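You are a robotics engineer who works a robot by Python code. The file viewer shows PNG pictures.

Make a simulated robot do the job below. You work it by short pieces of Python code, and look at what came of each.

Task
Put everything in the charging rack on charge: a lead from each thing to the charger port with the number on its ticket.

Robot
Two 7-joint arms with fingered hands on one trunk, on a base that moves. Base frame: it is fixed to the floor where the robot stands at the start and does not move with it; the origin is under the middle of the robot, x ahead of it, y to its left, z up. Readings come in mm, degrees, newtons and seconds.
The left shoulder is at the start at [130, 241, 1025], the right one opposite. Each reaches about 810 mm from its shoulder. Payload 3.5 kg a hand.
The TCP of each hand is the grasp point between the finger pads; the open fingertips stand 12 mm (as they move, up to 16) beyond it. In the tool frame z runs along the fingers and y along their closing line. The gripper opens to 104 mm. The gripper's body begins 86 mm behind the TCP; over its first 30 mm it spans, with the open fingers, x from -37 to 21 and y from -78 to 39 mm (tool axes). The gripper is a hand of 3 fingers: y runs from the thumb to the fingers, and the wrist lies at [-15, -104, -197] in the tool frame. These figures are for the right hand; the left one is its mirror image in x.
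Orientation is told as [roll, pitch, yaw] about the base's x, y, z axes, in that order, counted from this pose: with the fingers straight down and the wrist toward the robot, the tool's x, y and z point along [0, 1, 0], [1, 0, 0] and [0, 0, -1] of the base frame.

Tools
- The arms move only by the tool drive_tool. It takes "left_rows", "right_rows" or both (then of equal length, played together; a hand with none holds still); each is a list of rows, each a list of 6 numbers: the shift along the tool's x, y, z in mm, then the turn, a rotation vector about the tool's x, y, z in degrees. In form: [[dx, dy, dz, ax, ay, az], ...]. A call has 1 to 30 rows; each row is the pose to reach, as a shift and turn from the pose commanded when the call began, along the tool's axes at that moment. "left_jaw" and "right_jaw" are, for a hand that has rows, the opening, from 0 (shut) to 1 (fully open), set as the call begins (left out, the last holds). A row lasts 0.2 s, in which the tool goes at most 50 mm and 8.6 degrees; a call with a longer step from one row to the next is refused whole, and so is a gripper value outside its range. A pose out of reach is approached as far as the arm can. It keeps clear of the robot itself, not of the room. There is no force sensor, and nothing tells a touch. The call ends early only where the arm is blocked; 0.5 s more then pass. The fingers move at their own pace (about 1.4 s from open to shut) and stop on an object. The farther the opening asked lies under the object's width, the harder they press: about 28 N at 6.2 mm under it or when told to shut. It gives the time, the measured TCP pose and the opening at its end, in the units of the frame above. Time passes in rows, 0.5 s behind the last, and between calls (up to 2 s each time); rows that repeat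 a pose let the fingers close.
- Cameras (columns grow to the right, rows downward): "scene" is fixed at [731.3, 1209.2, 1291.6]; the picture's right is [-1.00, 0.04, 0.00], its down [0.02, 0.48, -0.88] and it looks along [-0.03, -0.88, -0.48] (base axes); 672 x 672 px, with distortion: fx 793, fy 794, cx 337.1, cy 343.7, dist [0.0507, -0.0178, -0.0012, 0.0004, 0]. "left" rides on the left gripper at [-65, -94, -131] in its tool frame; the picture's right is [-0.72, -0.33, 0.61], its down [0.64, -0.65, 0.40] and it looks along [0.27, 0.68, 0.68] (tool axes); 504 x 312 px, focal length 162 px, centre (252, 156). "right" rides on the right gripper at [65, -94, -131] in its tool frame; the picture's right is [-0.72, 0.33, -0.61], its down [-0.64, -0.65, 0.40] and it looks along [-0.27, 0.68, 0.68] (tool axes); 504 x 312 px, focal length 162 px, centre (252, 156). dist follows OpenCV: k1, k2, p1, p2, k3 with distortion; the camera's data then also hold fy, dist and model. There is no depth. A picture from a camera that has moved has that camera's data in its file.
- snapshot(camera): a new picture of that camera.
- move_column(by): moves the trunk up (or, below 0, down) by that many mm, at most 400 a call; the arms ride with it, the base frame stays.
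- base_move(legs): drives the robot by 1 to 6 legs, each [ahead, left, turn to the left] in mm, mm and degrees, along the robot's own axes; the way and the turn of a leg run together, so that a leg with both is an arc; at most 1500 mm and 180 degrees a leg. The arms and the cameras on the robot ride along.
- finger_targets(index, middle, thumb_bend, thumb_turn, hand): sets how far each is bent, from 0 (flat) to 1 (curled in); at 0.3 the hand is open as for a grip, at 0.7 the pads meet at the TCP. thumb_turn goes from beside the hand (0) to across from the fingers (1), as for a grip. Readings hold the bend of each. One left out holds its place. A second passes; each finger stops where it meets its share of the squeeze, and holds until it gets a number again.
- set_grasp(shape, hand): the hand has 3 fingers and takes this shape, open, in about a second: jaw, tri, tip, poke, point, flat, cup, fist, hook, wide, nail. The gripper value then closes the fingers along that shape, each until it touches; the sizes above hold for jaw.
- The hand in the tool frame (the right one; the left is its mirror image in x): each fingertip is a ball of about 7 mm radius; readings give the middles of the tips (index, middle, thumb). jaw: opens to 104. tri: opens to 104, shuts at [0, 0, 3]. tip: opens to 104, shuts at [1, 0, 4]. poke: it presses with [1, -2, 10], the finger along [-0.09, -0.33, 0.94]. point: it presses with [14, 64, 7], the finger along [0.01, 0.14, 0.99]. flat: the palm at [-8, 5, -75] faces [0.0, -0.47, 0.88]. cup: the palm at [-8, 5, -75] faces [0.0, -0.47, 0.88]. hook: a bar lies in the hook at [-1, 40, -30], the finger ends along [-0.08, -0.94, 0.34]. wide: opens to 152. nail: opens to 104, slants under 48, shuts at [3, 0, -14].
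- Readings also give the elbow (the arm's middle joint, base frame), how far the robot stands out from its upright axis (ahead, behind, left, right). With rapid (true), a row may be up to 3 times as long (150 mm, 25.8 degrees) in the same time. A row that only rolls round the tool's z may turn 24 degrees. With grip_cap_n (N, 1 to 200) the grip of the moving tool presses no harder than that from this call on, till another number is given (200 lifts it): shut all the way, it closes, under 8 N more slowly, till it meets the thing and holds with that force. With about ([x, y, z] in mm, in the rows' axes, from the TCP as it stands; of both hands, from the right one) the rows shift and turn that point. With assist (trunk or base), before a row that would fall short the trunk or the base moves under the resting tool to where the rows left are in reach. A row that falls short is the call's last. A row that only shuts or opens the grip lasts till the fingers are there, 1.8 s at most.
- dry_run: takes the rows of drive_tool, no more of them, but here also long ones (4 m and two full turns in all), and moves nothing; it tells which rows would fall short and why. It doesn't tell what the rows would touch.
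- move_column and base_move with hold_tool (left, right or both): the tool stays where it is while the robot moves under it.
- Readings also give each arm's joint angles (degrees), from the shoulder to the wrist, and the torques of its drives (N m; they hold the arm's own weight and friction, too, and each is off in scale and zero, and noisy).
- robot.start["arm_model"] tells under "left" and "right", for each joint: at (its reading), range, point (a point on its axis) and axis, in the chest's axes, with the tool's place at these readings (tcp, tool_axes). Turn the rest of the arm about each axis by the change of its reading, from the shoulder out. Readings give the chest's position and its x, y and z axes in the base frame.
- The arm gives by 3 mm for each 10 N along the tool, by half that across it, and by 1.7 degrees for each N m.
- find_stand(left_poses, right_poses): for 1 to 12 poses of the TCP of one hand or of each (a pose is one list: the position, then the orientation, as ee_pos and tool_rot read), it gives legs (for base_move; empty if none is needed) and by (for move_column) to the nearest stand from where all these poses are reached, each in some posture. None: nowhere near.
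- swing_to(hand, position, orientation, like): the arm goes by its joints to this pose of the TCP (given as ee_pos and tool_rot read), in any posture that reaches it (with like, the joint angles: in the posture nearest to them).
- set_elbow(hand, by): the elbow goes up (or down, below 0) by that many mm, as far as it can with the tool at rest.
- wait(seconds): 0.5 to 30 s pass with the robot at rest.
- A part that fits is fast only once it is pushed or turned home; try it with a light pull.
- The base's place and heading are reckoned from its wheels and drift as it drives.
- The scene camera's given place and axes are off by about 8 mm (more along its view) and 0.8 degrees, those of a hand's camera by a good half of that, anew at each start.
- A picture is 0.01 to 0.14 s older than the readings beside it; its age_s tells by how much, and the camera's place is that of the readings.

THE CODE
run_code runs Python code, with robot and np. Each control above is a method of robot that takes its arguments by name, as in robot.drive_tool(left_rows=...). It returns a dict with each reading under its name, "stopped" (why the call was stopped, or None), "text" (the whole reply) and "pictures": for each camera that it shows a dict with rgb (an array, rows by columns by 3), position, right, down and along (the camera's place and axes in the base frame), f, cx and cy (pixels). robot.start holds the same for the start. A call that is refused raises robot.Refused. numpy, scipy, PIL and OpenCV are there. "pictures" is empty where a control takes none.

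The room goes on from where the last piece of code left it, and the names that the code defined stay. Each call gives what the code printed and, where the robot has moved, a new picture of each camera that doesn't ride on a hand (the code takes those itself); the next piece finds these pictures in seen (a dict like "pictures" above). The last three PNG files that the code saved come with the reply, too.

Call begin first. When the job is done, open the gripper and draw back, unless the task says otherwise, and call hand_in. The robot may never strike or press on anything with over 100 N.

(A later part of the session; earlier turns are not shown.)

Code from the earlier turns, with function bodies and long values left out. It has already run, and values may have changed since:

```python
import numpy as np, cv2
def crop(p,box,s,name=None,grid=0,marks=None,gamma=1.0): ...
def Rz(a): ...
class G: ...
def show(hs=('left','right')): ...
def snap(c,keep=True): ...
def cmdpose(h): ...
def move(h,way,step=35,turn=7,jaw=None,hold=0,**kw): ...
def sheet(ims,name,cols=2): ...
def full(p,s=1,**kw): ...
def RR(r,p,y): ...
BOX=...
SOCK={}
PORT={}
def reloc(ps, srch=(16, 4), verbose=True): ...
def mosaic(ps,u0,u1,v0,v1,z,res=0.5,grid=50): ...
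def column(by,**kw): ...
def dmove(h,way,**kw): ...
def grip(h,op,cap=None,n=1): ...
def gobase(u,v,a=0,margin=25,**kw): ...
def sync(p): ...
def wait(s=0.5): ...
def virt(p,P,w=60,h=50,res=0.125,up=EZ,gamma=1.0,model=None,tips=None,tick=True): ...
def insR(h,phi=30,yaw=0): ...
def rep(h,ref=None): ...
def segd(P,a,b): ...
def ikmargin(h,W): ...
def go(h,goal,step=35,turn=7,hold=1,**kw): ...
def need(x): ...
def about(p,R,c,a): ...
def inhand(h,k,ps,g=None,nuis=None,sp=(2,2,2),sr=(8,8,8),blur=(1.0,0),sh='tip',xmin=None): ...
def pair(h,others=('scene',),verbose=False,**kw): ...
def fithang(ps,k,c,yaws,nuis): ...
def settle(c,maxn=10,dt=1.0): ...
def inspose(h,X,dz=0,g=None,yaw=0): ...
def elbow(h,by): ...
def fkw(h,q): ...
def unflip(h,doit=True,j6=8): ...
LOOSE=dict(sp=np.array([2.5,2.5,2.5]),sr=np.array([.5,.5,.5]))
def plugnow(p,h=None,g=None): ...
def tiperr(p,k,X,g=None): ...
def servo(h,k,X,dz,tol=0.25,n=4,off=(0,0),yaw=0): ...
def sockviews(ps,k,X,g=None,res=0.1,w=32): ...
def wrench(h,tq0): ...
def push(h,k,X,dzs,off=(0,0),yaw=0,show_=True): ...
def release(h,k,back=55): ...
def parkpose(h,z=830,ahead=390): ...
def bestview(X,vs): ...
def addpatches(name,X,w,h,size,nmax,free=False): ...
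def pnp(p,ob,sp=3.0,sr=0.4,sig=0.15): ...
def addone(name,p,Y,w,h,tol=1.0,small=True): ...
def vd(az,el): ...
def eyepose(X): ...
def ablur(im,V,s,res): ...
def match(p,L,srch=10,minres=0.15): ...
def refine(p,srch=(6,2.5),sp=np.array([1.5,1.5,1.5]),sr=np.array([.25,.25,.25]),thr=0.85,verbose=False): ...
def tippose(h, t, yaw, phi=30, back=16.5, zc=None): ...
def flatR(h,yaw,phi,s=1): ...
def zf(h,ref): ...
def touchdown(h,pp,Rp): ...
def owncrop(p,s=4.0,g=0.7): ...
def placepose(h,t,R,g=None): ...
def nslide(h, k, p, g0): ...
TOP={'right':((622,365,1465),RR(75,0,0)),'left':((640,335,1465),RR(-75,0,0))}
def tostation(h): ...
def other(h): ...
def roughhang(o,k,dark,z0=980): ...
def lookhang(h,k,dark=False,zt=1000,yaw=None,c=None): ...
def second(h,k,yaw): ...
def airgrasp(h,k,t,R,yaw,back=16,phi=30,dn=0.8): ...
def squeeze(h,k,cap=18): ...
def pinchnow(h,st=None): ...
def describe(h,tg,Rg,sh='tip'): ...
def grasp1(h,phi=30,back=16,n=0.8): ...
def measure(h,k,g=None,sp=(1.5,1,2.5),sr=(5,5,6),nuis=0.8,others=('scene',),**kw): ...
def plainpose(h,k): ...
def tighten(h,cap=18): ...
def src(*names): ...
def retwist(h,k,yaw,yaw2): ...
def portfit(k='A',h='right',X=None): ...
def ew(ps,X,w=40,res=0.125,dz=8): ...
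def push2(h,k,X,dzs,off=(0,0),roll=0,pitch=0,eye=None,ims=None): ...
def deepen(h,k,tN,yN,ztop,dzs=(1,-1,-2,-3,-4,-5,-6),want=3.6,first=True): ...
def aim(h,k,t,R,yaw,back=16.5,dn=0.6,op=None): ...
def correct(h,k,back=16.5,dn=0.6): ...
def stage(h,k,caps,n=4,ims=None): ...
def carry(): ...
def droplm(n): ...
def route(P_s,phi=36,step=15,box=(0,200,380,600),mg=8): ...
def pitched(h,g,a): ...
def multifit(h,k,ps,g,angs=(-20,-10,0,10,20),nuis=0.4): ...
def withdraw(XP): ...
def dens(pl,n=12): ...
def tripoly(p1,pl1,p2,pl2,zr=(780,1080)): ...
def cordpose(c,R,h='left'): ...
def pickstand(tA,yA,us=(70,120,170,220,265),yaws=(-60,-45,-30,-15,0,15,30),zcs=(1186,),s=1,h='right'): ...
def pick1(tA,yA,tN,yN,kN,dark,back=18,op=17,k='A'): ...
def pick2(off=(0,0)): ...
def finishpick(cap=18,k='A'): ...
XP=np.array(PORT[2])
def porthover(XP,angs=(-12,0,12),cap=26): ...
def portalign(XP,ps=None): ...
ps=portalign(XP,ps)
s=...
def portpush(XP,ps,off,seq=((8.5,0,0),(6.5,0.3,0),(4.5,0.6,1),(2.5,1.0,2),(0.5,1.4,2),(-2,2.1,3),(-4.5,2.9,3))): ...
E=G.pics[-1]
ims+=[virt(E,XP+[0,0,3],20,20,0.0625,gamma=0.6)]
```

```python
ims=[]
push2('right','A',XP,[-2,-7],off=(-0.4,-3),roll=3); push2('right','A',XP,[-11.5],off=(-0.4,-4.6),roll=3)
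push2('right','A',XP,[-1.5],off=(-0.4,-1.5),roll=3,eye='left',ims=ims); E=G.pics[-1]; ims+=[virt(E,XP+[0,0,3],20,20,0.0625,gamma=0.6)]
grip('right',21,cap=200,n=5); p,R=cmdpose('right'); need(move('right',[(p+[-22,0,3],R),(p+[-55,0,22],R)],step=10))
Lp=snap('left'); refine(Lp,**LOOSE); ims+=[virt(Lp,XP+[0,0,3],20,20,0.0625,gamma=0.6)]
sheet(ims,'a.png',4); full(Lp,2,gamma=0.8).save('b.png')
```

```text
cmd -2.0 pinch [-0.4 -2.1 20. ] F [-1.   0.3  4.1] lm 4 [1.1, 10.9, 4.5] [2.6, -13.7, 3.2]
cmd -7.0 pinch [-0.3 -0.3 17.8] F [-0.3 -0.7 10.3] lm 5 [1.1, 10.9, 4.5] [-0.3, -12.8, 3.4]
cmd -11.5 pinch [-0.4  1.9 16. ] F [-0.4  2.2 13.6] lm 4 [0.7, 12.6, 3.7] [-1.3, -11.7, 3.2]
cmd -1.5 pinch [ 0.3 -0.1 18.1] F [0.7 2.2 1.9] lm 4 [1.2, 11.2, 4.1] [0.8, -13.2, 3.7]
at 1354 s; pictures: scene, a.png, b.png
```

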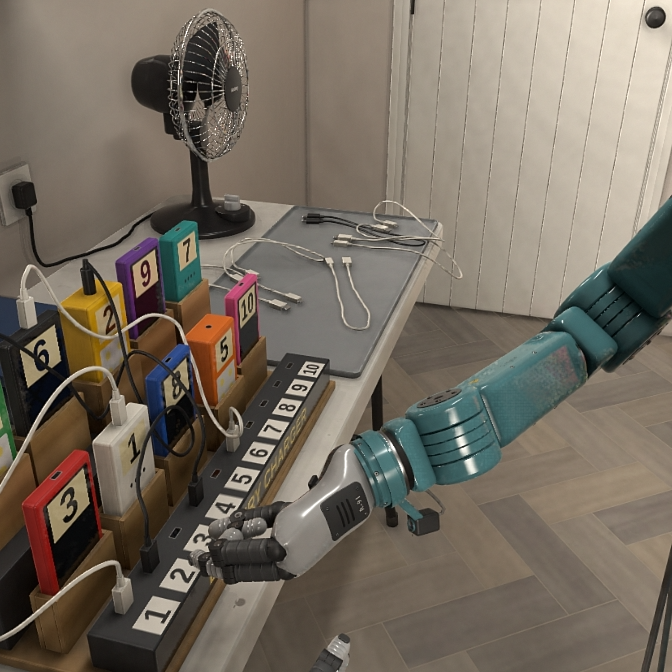

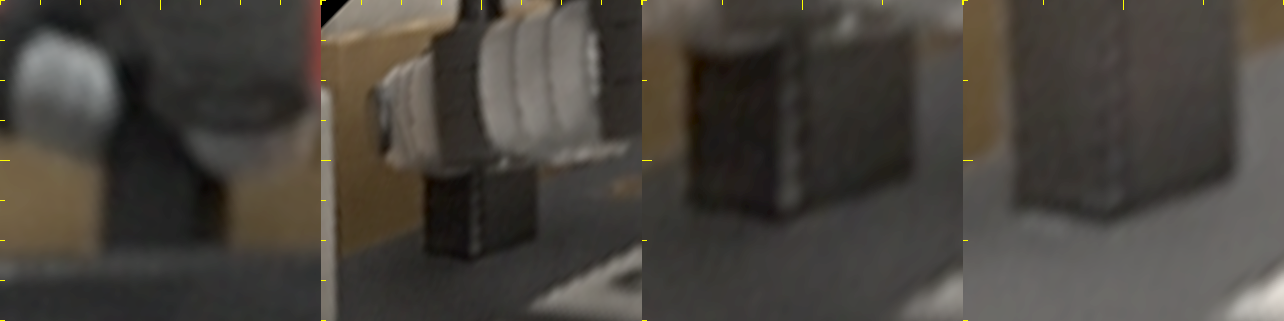

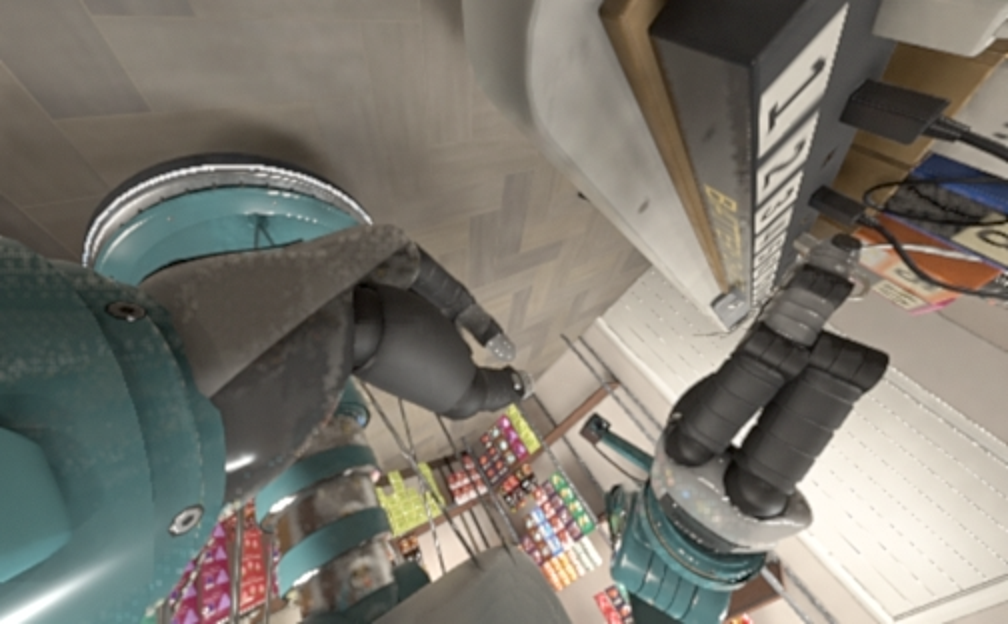

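```python
G.done.append(2); BOX['port2']=((610,800,780),(665,935,935))
withdraw(XP)
B=pickstand(np.array([715,315,746.]),160,zcs=(1130,1186)); B=pickstand(np.array([812,243,746.]),152,zcs=(1130,1186)); show()
```

```text
clear [(15, 'table', 4), (56, 'fan', 11), (13, 'fan', 11)]
stand [265.   403.85   0.  ] score 34.8 best 35.0 [[21, 40, 54, 43, 30], [20, 37, 48, 36, 22], [16, 34, 45, 37, 25]]
stand [265.   503.85  15.  ] score 35.0 best 35.0 [[12, 25, 36, 47, 44], [26, 32, 37, 42, 41], [12, 24, 35, 44, 36]]
clear [(-39, 'fan', 11), (-39, 'fan', 11), (-78, 'fan', 11)]
stand [265.  327.5  15. ] score 34.8 best 35.0 [[13, 30, 44, 48, 42], [22, 34, 44, 44, 34], [11, 27, 38, 38, 35]]
stand [265.  227.5  30. ] score 35.0 best 35.0 [[4, 24, 40, 49, 49], [29, 39, 48, 56, 52], [7, 23, 37, 44, 44]]
left [ 516.6 1168.6 1180.1] rpy [ 0.1  0.1 -0.1] open 9.8 q [103, 62, -54, 115, 79, -102, 47]
right [ 566.1  612.4 1150. ] rpy [ 0.3 -0.3 -0. ] open 21.6 q [87, 46, -41, 110, 63, -108, 46]
base [ 46.3 869.   -0.1] chest [  99.  869. 1186.] t 1369.0
at 1369 s; pictures: scene
```

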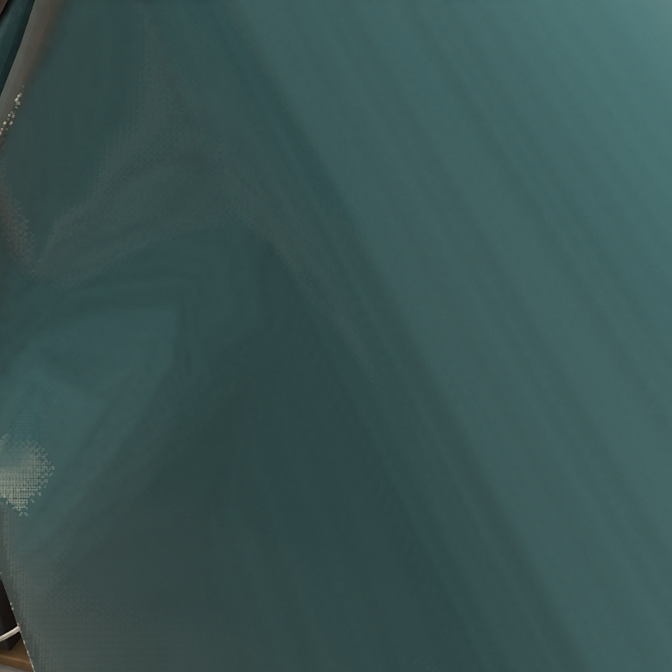

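```python
tA=np.array([715,315,746.]); yA=160
need(gobase(120,600,0)); need(gobase(255,490,12)); wait(0.5); reloc([snap('left'),snap('right')])
grip('right',17,cap=200,n=1); pp,Rp=tippose('right',tA,yA,28)
need(go('right',(pp+[0,0,170],Rp))); P=snap('right'); refine(P,verbose=True)
mosaic([P],600,960,20,420,746,res=0.4).save('a.png'); full(P,2).save('b.png'); show()
```

```text
left dx [ 2.11 -1.05 -0.59  0.    0.01  0.22] lm 9/9 med 0.04
right no landmarks
right no landmarks
left [ 652.9  883.8 1180. ] rpy [ 0.1  0.1 11.8] open 9.8 q [103, 62, -54, 115, 79, -102, 47]
right [732.5 308.5 926.1] rpy [28.3 -0.3 70.2] open 14.4 q [43, 58, -30, 93, 107, -84, -29]
base [257.9 492.3  12. ] chest [ 308.  503. 1188.] t 1378.5
at 1379 s; pictures: scene, a.png, b.png
```

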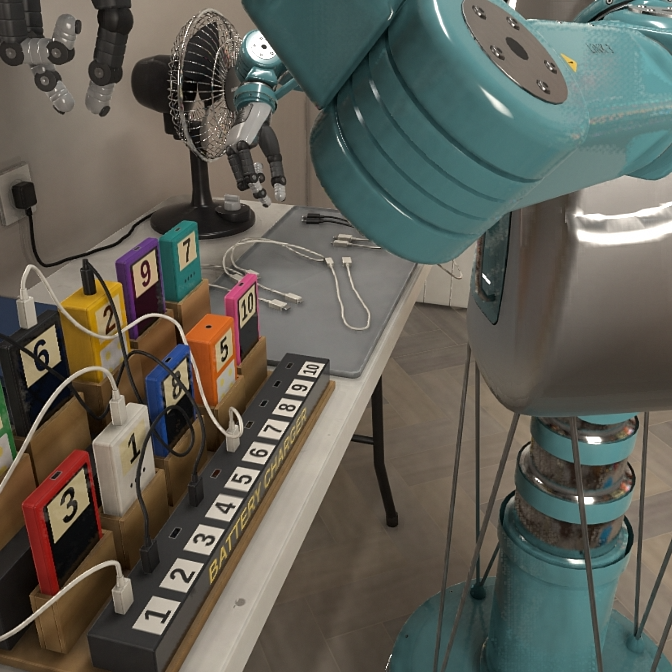

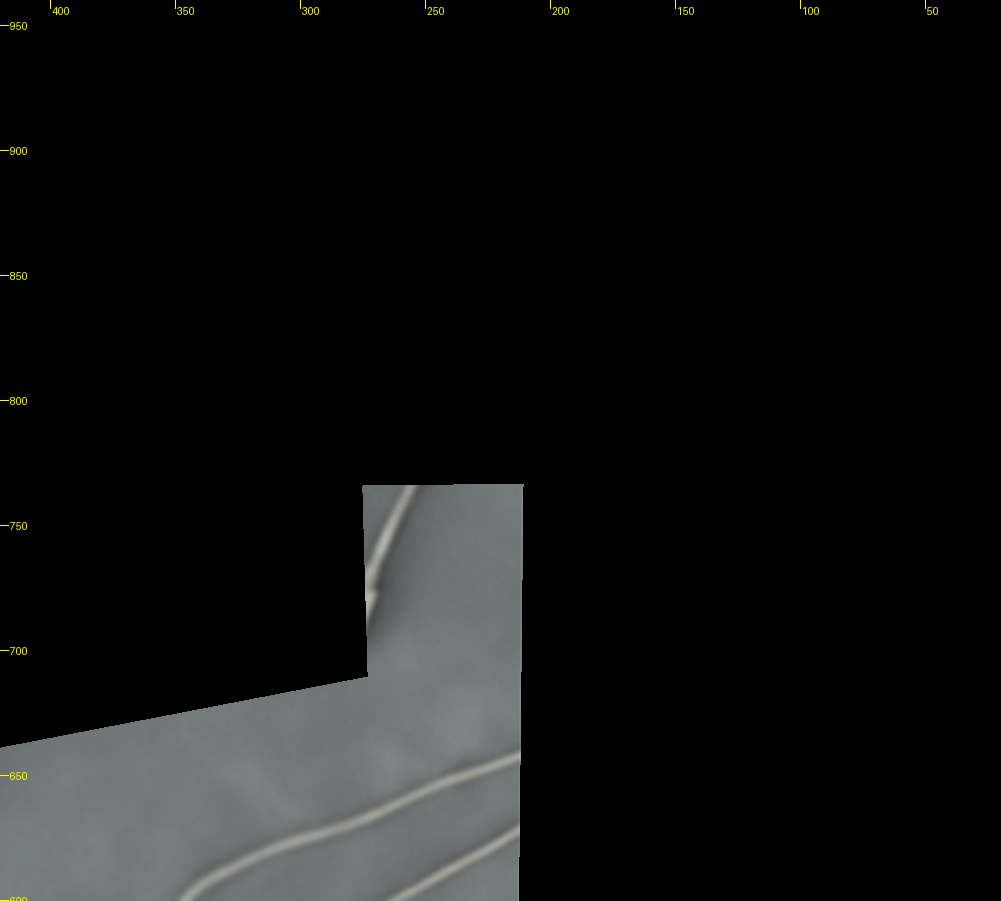

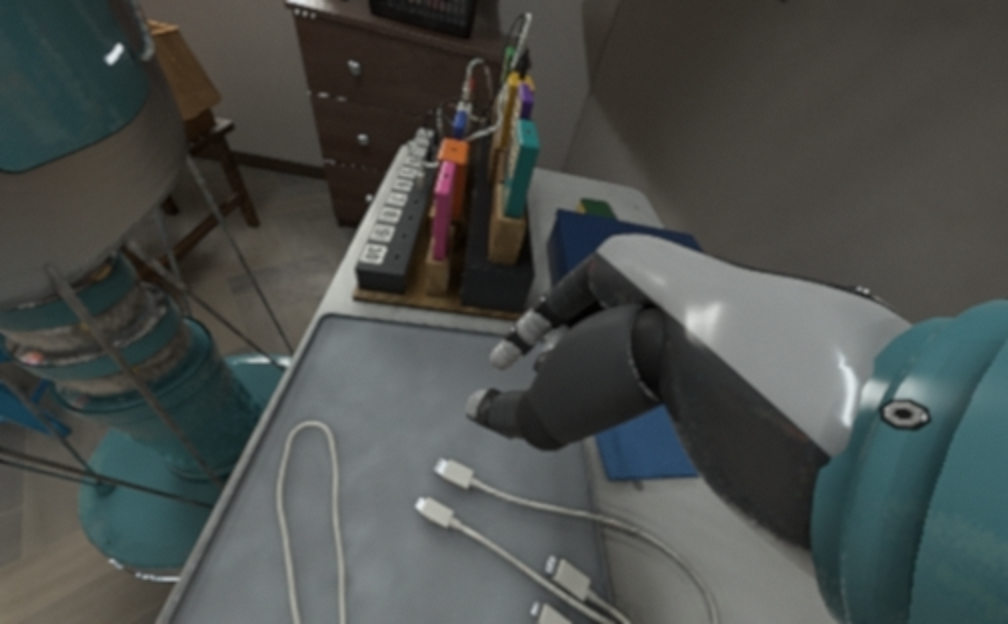

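```python
s=open('lib52.py').read().replace("op=17,k='A')","op=17,k='A',look=(-45,0,45))").replace("Rz(yA)@[-45,0,45]","Rz(yA)@np.array(look,float)")
open('lib52.py','w').write(s); exec(s)
pick1(np.array([716,314,746.]),162,np.array([701,285,746.]),158,'C',False,look=(-25,0,55)); sheet(G.ims,'a.png',3)
```

```text
flat A [715.4 315.2 746. ] 159.4 ncc 0.88 dx [ 0.6 -1.   3.4] [0.04]
flat C [700.8 284.4 746. ] 157.0 ncc 0.89 dx [-0.2 -0.6  2. ] [0.034]
tips rel [[-18.1, -14.9, 17.6], [-18.7, 16.0, 19.4]]
at 1383 s; pictures: scene, a.png
```

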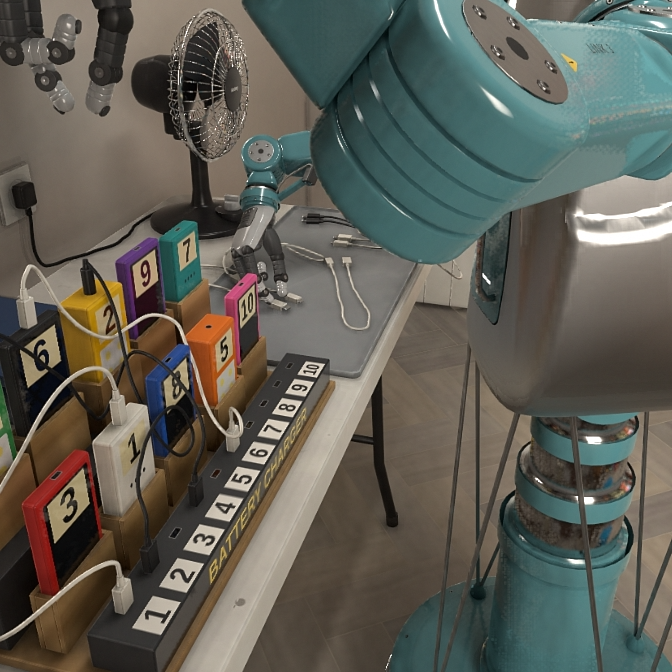

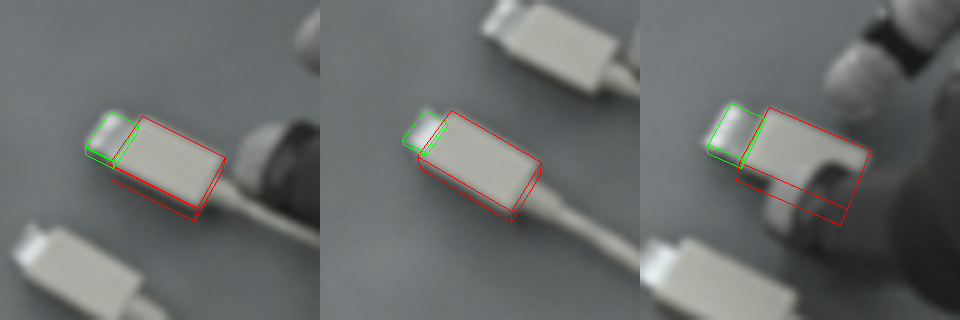

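```python
pick2(off=(0,-0.3)); sheet(G.ims,'a.png',4)
```

```text
['dz 6.7 F -0.2', 'dz 4.3 F -1.1', 'dz 2.2 F 2.2', 'dz 0.3 F 3.3']
right  op 18.6 [0.6, 13.6, 3.1] [0.7, -15.0, 1.9]
right  op 16.5 [0.6, 13.6, 3.1] [-0.2, -14.5, 2.5]
right pinch(back,w,n) [18.6 -0.5  7.3] rot(tw,pitch,yaw) [-2.4 -1.1 -0. ] tip [19.8 -0.3 23.3]
at 1390 s; pictures: scene, a.png
```

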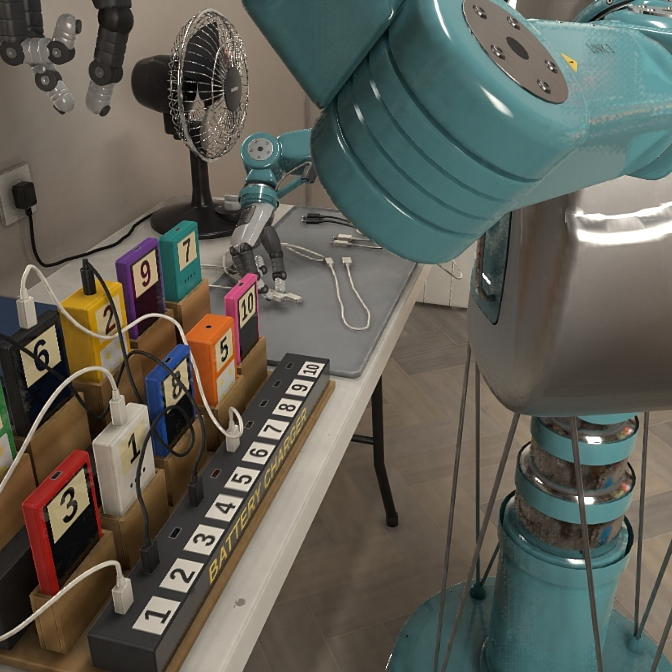

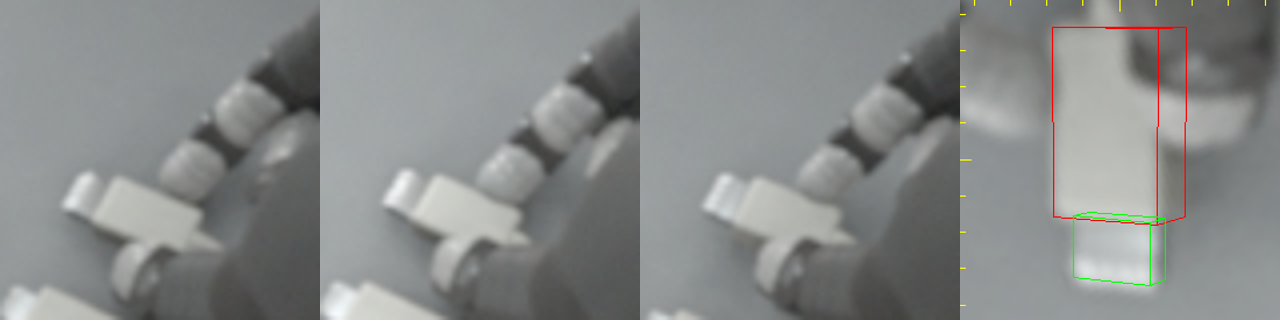

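```python
K=G.pk; deepen('right','A',K['tN']+Rz(K['yN'])@[4,0,0],K['yN'],750.3,dzs=(1,-1,-2.5,-4,-5,-6,-7,-8),want=3.2); sheet(G.ims,'a.png',4)
```

```text
right pinch(back,w,n) [18.7 -0.8  5.8] rot(tw,pitch,yaw) [-2.3 -1.4 -1.5] tip [20.7 -0.2 22. ]
cmd 1 dz 2.6 F 0.9 right pinch(back,w,n) [18.7 -0.2  7.1] rot(tw,pitch,yaw) [-1.9 -1.1 -0.6] tip [20.1 -0.3 23.2]
cmd -1 dz -0.4 F 1.5 right pinch(back,w,n) [18.8 -0.1  6.5] rot(tw,pitch,yaw) [-2.  -0.7 -0.2] tip [20.2 -0.4 22.8]
cmd -2.5 dz -0.8 F 3.4 right pinch(back,w,n) [18.8 -0.1  5. ] rot(tw,pitch,yaw) [-2.6 -0.6  0.1] tip [21.  -0.5 21.6]
cmd -4 dz -4.2 F 2.3 right pinch(back,w,n) [18.8 -0.3  3.9] rot(tw,pitch,yaw) [-2.7 -0.6 -0.2] tip [21.5 -0.5 20.6]
cmd -5 dz -4.7 F 2.4 right pinch(back,w,n) [18.8 -0.2  3.5] rot(tw,pitch,yaw) [-2.6 -0.5  0.1] tip [21.6 -0.5 20.3]
cmd -6 dz -5.8 F 0.2 right pinch(back,w,n) [18.7  0.5  2.3] rot(tw,pitch,yaw) [-2.7 -0.6  0.3] tip [22.3 -0.6 19.2]
right  op 12.6 [1.4, 11.4, 4.3] [0.7, -14.1, 3.2]
at 1397 s; pictures: scene, a.png
```

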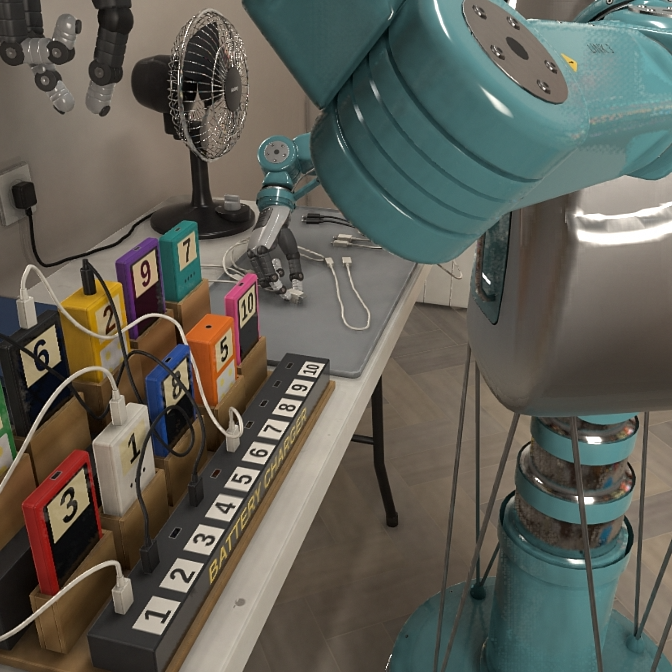

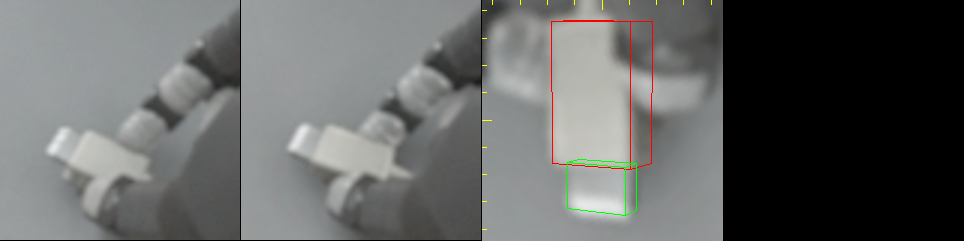

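```python
refA=finishpick(); wait(1)
p,R=cmdpose('right'); ims=[]
need(move('right',(p+[0,0,130],R),step=20,hold=1)); ims+=[crop(snap('scene'),(160,100,400,340),1.8)]
need(go('right',((730,290,1020),Rz(50)@RR(20,0,0)),step=20,hold=1)); ims+=[crop(snap('scene'),(160,100,400,340),1.8)]
need(go('right',((740,270,1150),Rz(30)@RR(30,0,0)),step=20,hold=1)); ims+=[crop(snap('scene'),(160,100,400,340),1.8)]
sheet(ims,'a.png',3); show(('right',))
```

```text
right pinch(back,w,n) [18.8  0.   2. ] rot(tw,pitch,yaw) [-2.5 -0.1  0.5] tip [22.3 -0.6 19.2]
right  op 7.3 [1.5, 9.9, 4.3] [0.3, -12.4, 2.5]
fit A dx [ 0.5 -0.   0.3 -0.1 -0.  -0.1] sd [0.46 0.61 1.22 2.93 4.05 2.41] [0.053]
right pinch(back,w,n) [19.3  0.4  1.9] rot(tw,pitch,yaw) [-2.8 -0.6  0.2] tip [22.9 -0.5 19.1]
right [ 741.6  266.3 1150.7] rpy [30.1  0.1 30. ] open 7.4 q [56, 78, -15, 108, 111, -82, 22]
base [257.9 492.3  12. ] chest [ 308.  504. 1186.] t 1409.9
at 1410 s; pictures: scene, a.png
```

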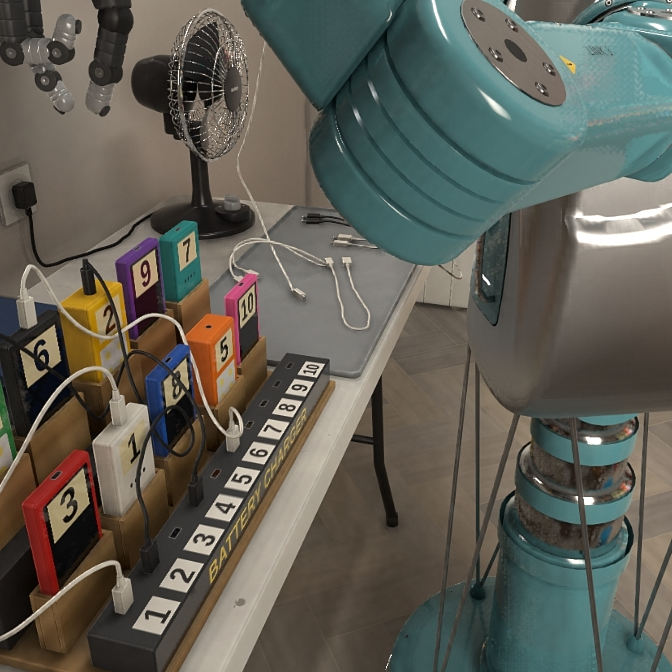

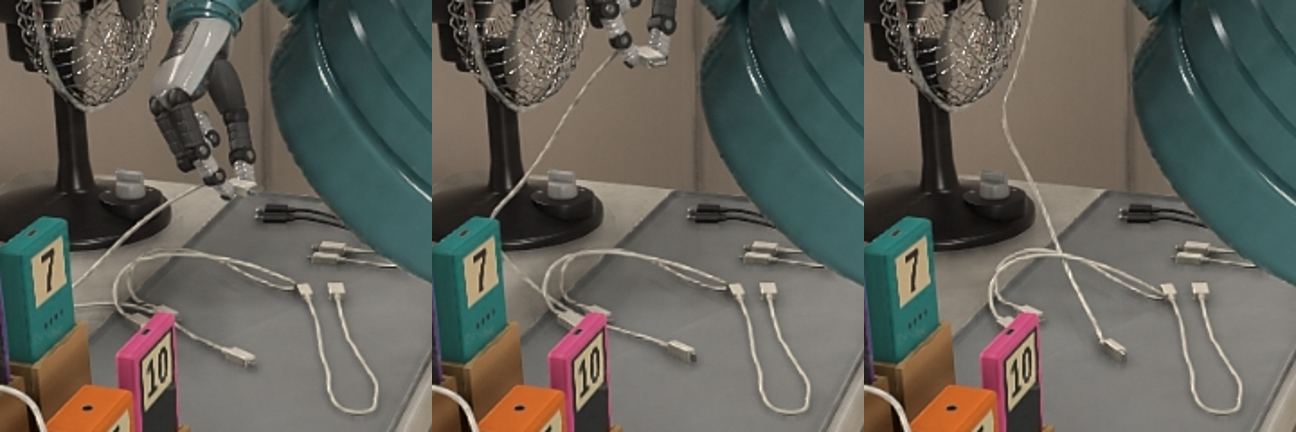

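```python
need(go('right',((730,280,1330),Rz(15)@RR(55,0,0)),step=20)); need(gobase(150,450,5,hold_tool='right'))
need(go('right',((670,300,1380),Rz(5)@RR(65,0,0)),step=15)); tostation('right')
need(go('right',((622,365,1505),TOP['right'][1]),step=15)); wait(3); rep('right'); reloc([snap('left'),snap('right')])
t,R,tw=lookhang('left','C'); sheet(G.ims,'a.png',4); show()
```

```text
right  op 7.5 [1.3, 10.1, 4.7] [1.4, -12.1, 2.9]
left dx [-1.35 -1.07 -0.56 -0.03  0.01 -0.24] lm 13/13 med 0.10
right no landmarks
hang [623.1 302.1 978.3] [0.9]
settled after 2
left no landmarks
hang [616.3 342.  991.8] [0.93 0.87]
[(14.5, -73), (10.3, -34), (12.0, 37), (9.1, 74)]
t [617.3 341.6 979.6] axis [ 0.    0.01 -1.  ] twist 74.0 sd [0.6 1.3 0.6 3.7 1.2 1.2] nuis [-0.2 -0.9]
twist 74
left [ 543.5  317.3 1042.5] rpy [ 60.    0.1 -70. ] open 28.7 q [84, 5, -94, 110, 10, -85, 18]
right [ 619.1  363.  1507.5] rpy [74.9 -0.2 -0.2] open 8.6 q [104, 11, -21, 67, 68, -79, 74]
base [ 48.8 397.8  -0.2] chest [  87.  401. 1232.] t 1441.4
at 1441 s; pictures: scene, a.png
```

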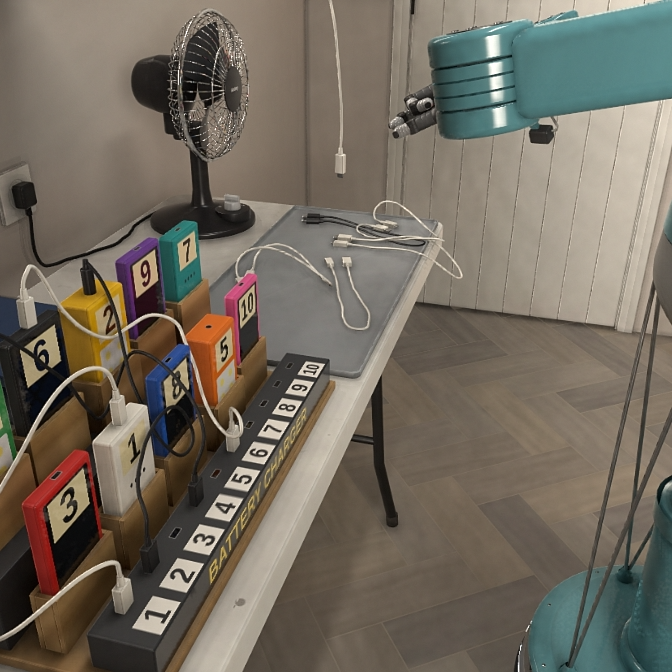

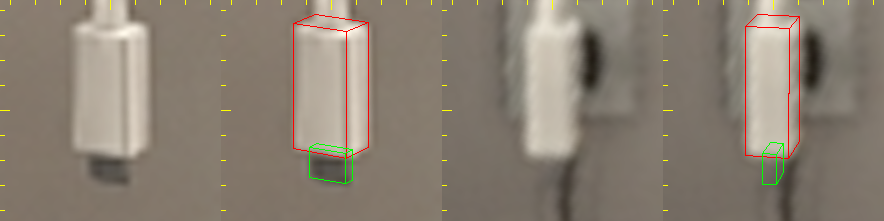

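```python
s='''
def topturn(o,a,dz=0):
    h=other(o); pr,Rr=cmdpose(h); need(move(h,[(pr+[-30,0,0],Rr)]))
    p,R=cmdpose(o); way=[(p+[0,0,dz/2],Rz(a/2)@R),(p+[0,0,dz],Rz(a)@R)]; print(ikmargin(o,way).round())
    need(dmove(o,way,turn=4,hold=2)); wait(3); rep(o)
'''
open('lib57.py','w').write(s); exec(s)
topturn('right',-58,10); t,R,tw=lookhang('left','C',yaw=32); sheet(G.ims,'a.png',4); show()
```

```text
[25. 20.]
right  op 7.6 [1.3, 10.1, 4.7] [0.3, -12.1, 2.8]
hang [613.7 301.4 987.4] [0.92]
settled after 2
left dx [ 0.25 -0.15 -0.87  0.11  0.14  0.12] lm 13/13 med 0.12
hang [ 599.6  352.9 1002.2] [0.94 0.91]
[(7.6, -48), (6.7, -41), (11.3, 43), (3.9, 71)]
t [600.6 351.2 989.1] axis [ 0.   -0.01 -1.  ] twist 71.5 sd [0.5 1.1 0.7 2.8 1.  1. ] nuis [ 0.  -0.3]
twist 71
left [ 541.2  301.3 1050.9] rpy [ 59.9   0.2 -58.2] open 28.7 q [84, -6, -92, 99, 11, -97, 21]
right [ 619.7  363.4 1518.4] rpy [ 75.1  -0.2 -58.2] open 7.6 q [123, 9, -58, 82, 33, -101, 135]
base [ 48.8 397.8  -0.2] chest [  86.  401. 1233.] t 1454.1
at 1454 s; pictures: scene, a.png
```

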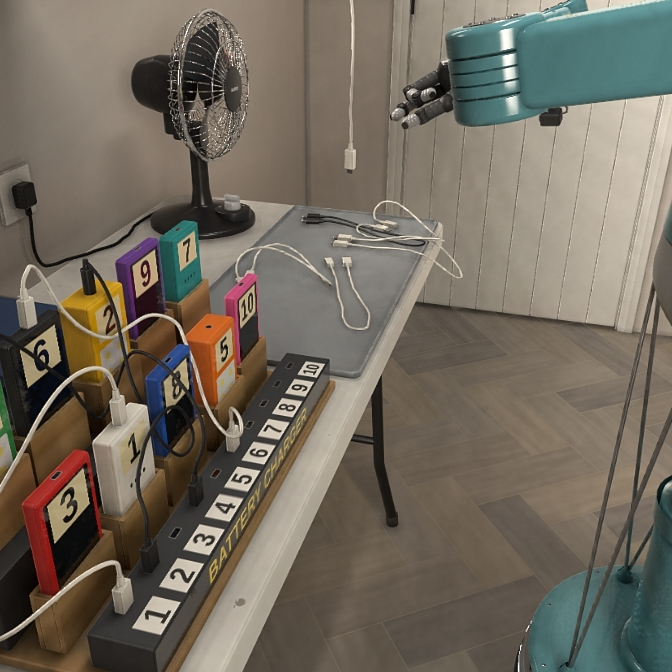

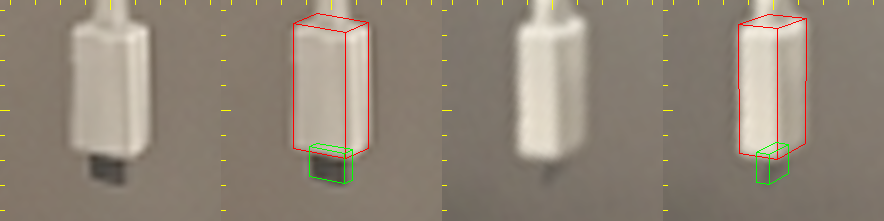

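```python
t,R=second('left','C',-15); c=retwist('left','C',-19,-62); i2=G.ims
wait(2); t,R,tw=lookhang('left','C',c=c+[0,0,-3],yaw=32); sheet(i2+G.ims,'a.png',6)
```

```text
fit C dx [-1.8  0.6 -0.1 -1.2  0.1  0.  -0.4 -2.  -1.2  0.3] sd [0.46 1.08 0.54 2.11 0.75 0.86] [0.045, 0.051, 0.132]
t [601.1 351.1 990.9] axis [ 0.   -0.01 -1.  ] twist 73
left  op 3.2 [-1.4, 10.9, 4.2] [0.5, -8.8, 3.4]
settled after 2
left dx [-0.28 -0.29 -1.08  0.04  0.18  0.16] lm 14/15 med 0.12
hang [ 597.1  355.2 1000.9] [0.94 0.93]
[(3.9, -40), (3.8, -39), (12.5, 33), (9.4, 64)]
t [598.1 353.5 987.9] axis [ 0.02 -0.02 -1.  ] twist -38.6 sd [0.4 0.7 1.1 1.9 0.9 0.8] nuis [-0.1  0. ]
twist -39
at 1479 s; pictures: scene, a.png
```

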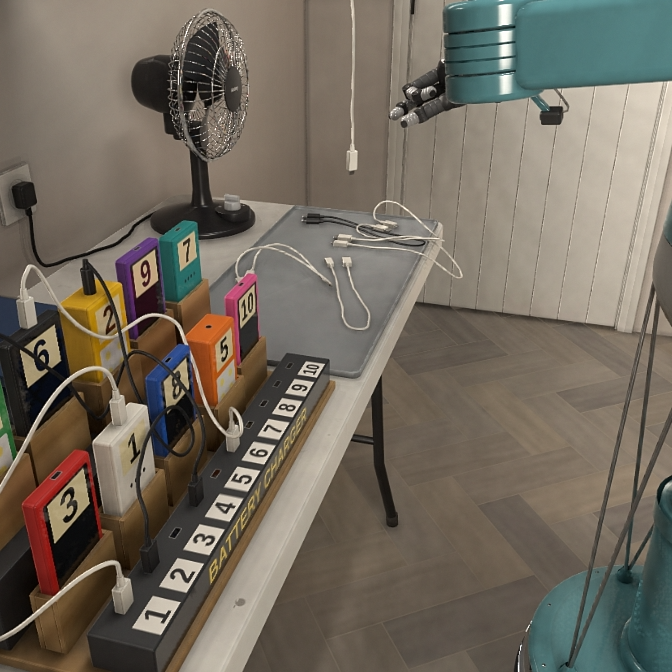

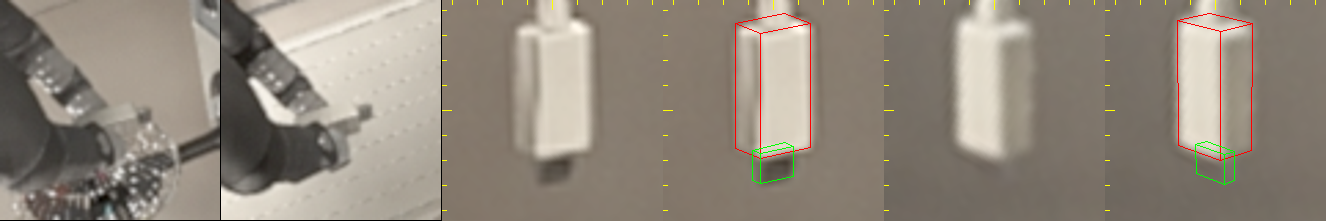

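```python
t,R=second('left','C',2); i1=G.ims[-1:]
airgrasp('left','C',t,R,-39,back=16.5,dn=1.2); i1+=G.ims[-3:]
G.g['left']=grasp1('left',30,16.5,1.5); plainpose('left','C'); G.ims=[]
ps=measure('left','C',nuis=1.0); rep('left'); sheet(i1+G.ims,'a.png',4)
```

```text
fit C dx [-1.   0.5 -0.3  0.5 -0.1 -0.   0.1 -0.9 -0.7 -0.2] sd [0.49 0.46 1.17 1.8  0.87 0.68] [0.06, 0.048, 0.033]
t [598.  352.9 988.9] axis [ 0.02 -0.01 -1.  ] twist -39
left  op 6.5 [-1.4, 10.5, 4.7] [0.5, -14.0, 2.8]
fit C dx [-0.8 -0.  -0.9 -0.3 -0.6  1.7] sd [0.6  0.65 1.23 5.69 3.59 4.18] [0.105]
left pinch(back,w,n) [15.7 -0.5  1. ] rot(tw,pitch,yaw) [-0.3 -0.6  1.7] tip [-20.2  -0.3  16.6]
fit C dx [-0.1 -0.6 -0.7 -0.1  1.9  0.5 -0.3 -0.2] sd [0.62 0.77 1.06 4.57 2.21 4.24] [0.04, 0.078]
left pinch(back,w,n) [16.5  0.7  1.6] rot(tw,pitch,yaw) [-0.1  1.9  0.5] tip [-20.   -2.   18.3]
left  op 7.4 [-1.4, 10.5, 4.7] [-1.1, -14.2, 3.5]
at 1490 s; pictures: scene, a.png
```

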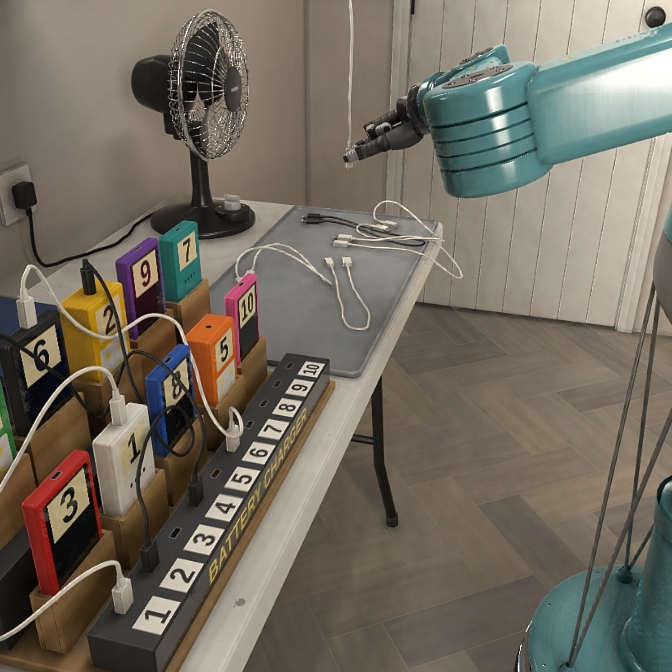

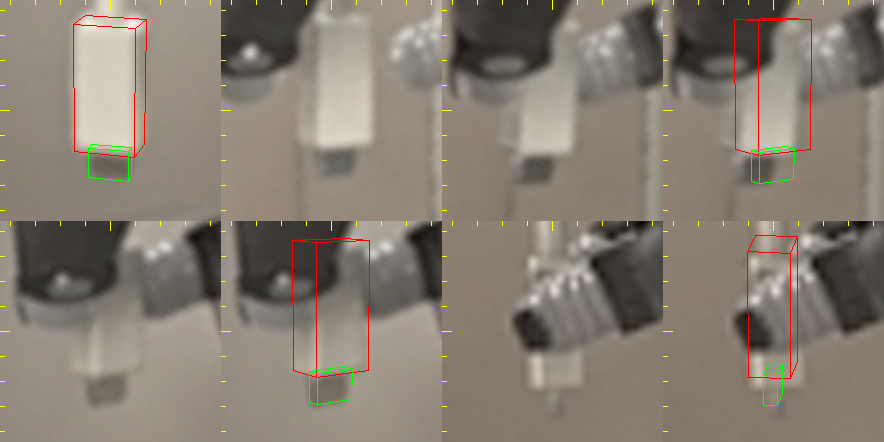

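```python
tighten('left',18); G.ims=[]; ps=measure('left','C',nuis=1.2,sr=(8,5,6)); refC=ps; sheet([i.resize((330,330)) for i in G.ims],'a.png',4)
```

```text
left  op 4.3 [-1.3, 9.2, 4.3] [-2.0, -11.6, 3.0]
fit C dx [ 0.1  0.2  1.  -1.9 -1.1  0.9 -0.1 -0.2] sd [0.73 0.78 1.07 6.72 2.01 4.24] [0.034, 0.103]
left pinch(back,w,n) [16.5  1.4  1. ] rot(tw,pitch,yaw) [-2.   0.8  1.4] tip [-20.7  -1.7  17.4]
at 1493 s; pictures: scene, a.png
```

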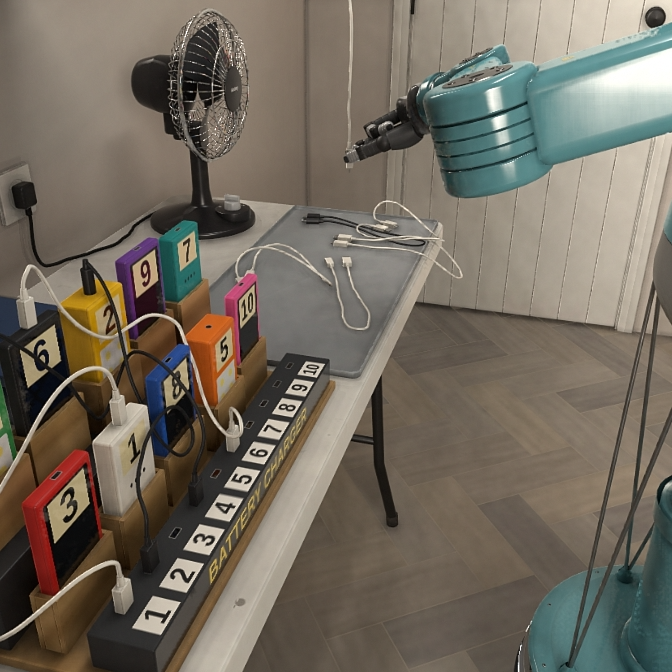

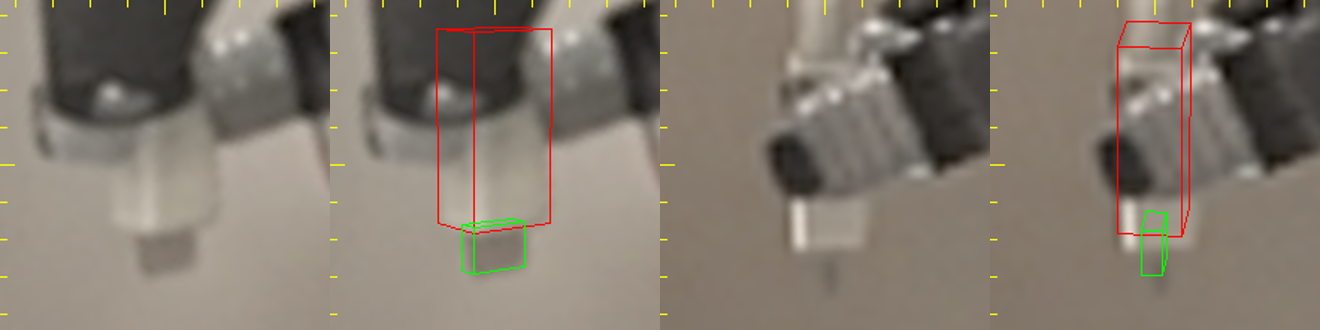

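```python
p,R=cmdpose('right'); need(move('right',(p+[0,0,-40],TOP['right'][1]),turn=6))
carry(); X=np.array(SOCK[7]); XP=np.array(PORT[7])
need(gobase(70,400,0)); column(-45,hold_tool='both'); wait(0.5); reloc([snap('left'),snap('right')])
need(go('right',((640,290,1150),insR('right',38,0)),step=25))
need(go('left',inspose('left',X,60),step=20,margin=12)); wait(1); show()
if G.st['left_joint angles'][5]>-25: elbow('left',-45)
need(move('left',inspose('left',X,24),step=8,hold=2)); show(('left',))
ps=pair('left',verbose=True); g=multifit('left','C',ps,G.g['left'],angs=(-8,0,8),nuis=0.6); print(tiperr(ps[0],'C',X))
sheet(G.ims+sockviews(ps,'C',X+[0,0,6],res=0.2,w=44),'a.png',4); sheet([full(ps[0],1.3),full(snap('right'),1.3)],'b.png',2)
```

```text
left  op 3.8 [-1.3, 9.2, 4.3] [-0.5, -12.5, 3.4]
right  op 6.7 [2.1, 10.1, 4.3] [2.4, -13.2, 3.3]
left dx [-0.88  1.89 -0.74  0.03  0.09 -0.11] lm 14/17 med 0.14
right dx [-1.63  1.99 -0.02 -0.    0.   -0.29] lm 5/5 med 0.08
left [ 748.8  568.1 1040.1] rpy [ 59.2   1.4 -91.9] open 4.1 q [96, 47, -92, 90, 85, -22, -68]
right [ 639.6  290.  1150.5] rpy [-51.9  -0.1  89.9] open 6.7 q [76, 37, -41, 112, 65, -72, -47]
base [ 68.5 406.1  -0.8] chest [ 120.  406. 1188.] t 1521.9
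left [ 748.1  568.8 1004.1] rpy [ 59.2   1.4 -91.9] open 4.1 q [80, 46, -75, 90, 78, -27, -72]
base [ 68.5 406.1  -0.8] chest [ 119.  407. 1187.] t 1524.3
left dx [-0.42 -0.34 -1.16  0.14  0.21  0.07] lm 19/23 med 0.16
[8.7, 8.0, 8.6]
left pinch(back,w,n) [15.9  1.2  2.6] rot(tw,pitch,yaw) [-1.3  0.9  0.4] tip [-19.3  -2.4  18.5]
(array([-0.77,  0.27, 15.6 ]), array([ 1.18,  0.08, -0.47]))
at 1524 s; pictures: scene, a.png, b.png
```

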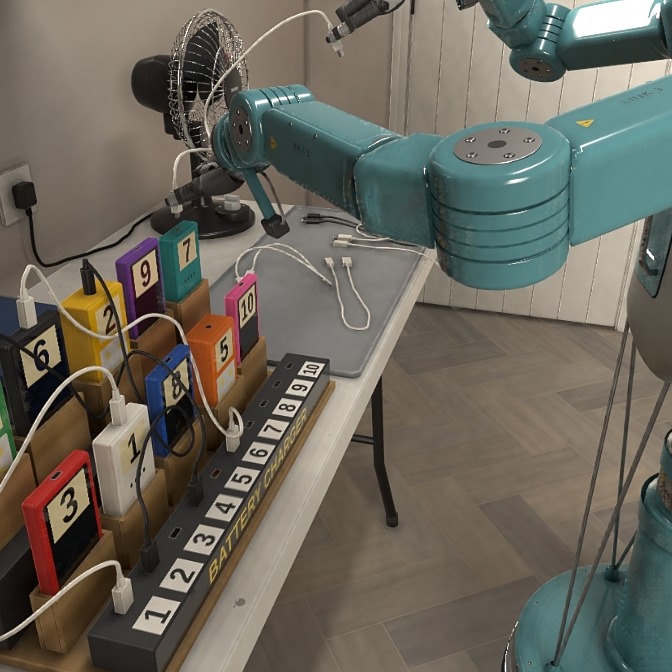

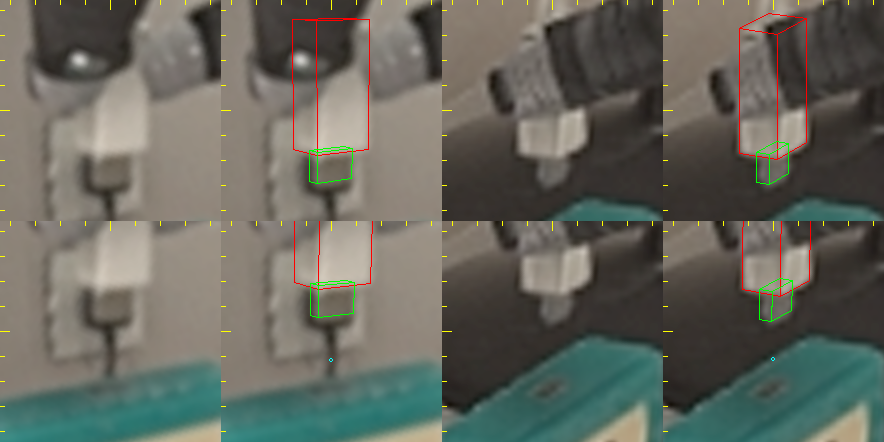

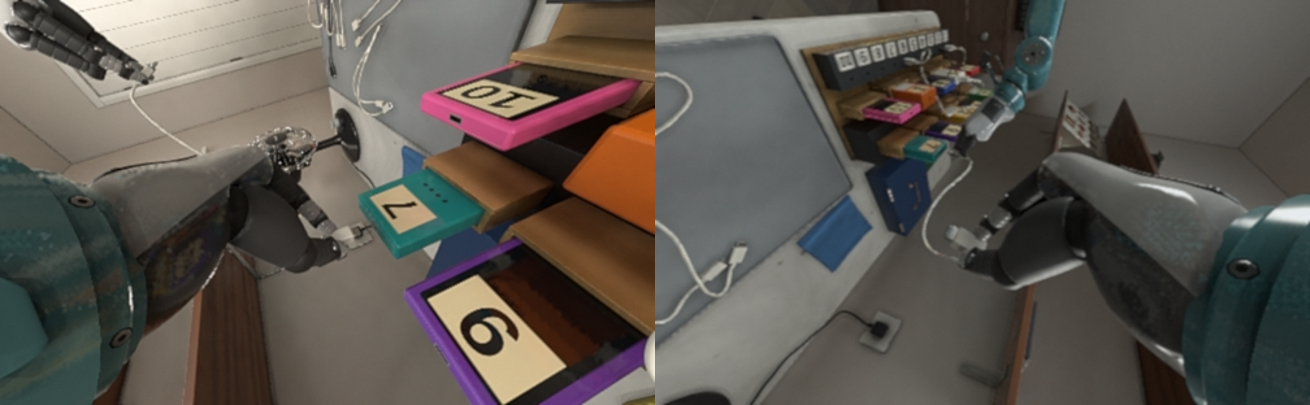

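```python
servo('left','C',X,14,n=2); servo('left','C',X,8.6)
ps=pair('left'); print(tiperr(ps[0],'C',X))
sheet(sockviews(ps,'C',X,res=0.1,w=32),'a.png',4)
```

```text
servo err [ 1.02 -0.54  0.55] [0.  0.1 0.2] lm 19 it 2
servo err [ 0.01 -0.08 -0.17] [ 0.1 -0.1 -0.2] lm 18 it 2
(array([-0.  , -0.08,  2.14]), array([ 0.01, -0.15, -0.23]))
at 1527 s; pictures: scene, a.png
```

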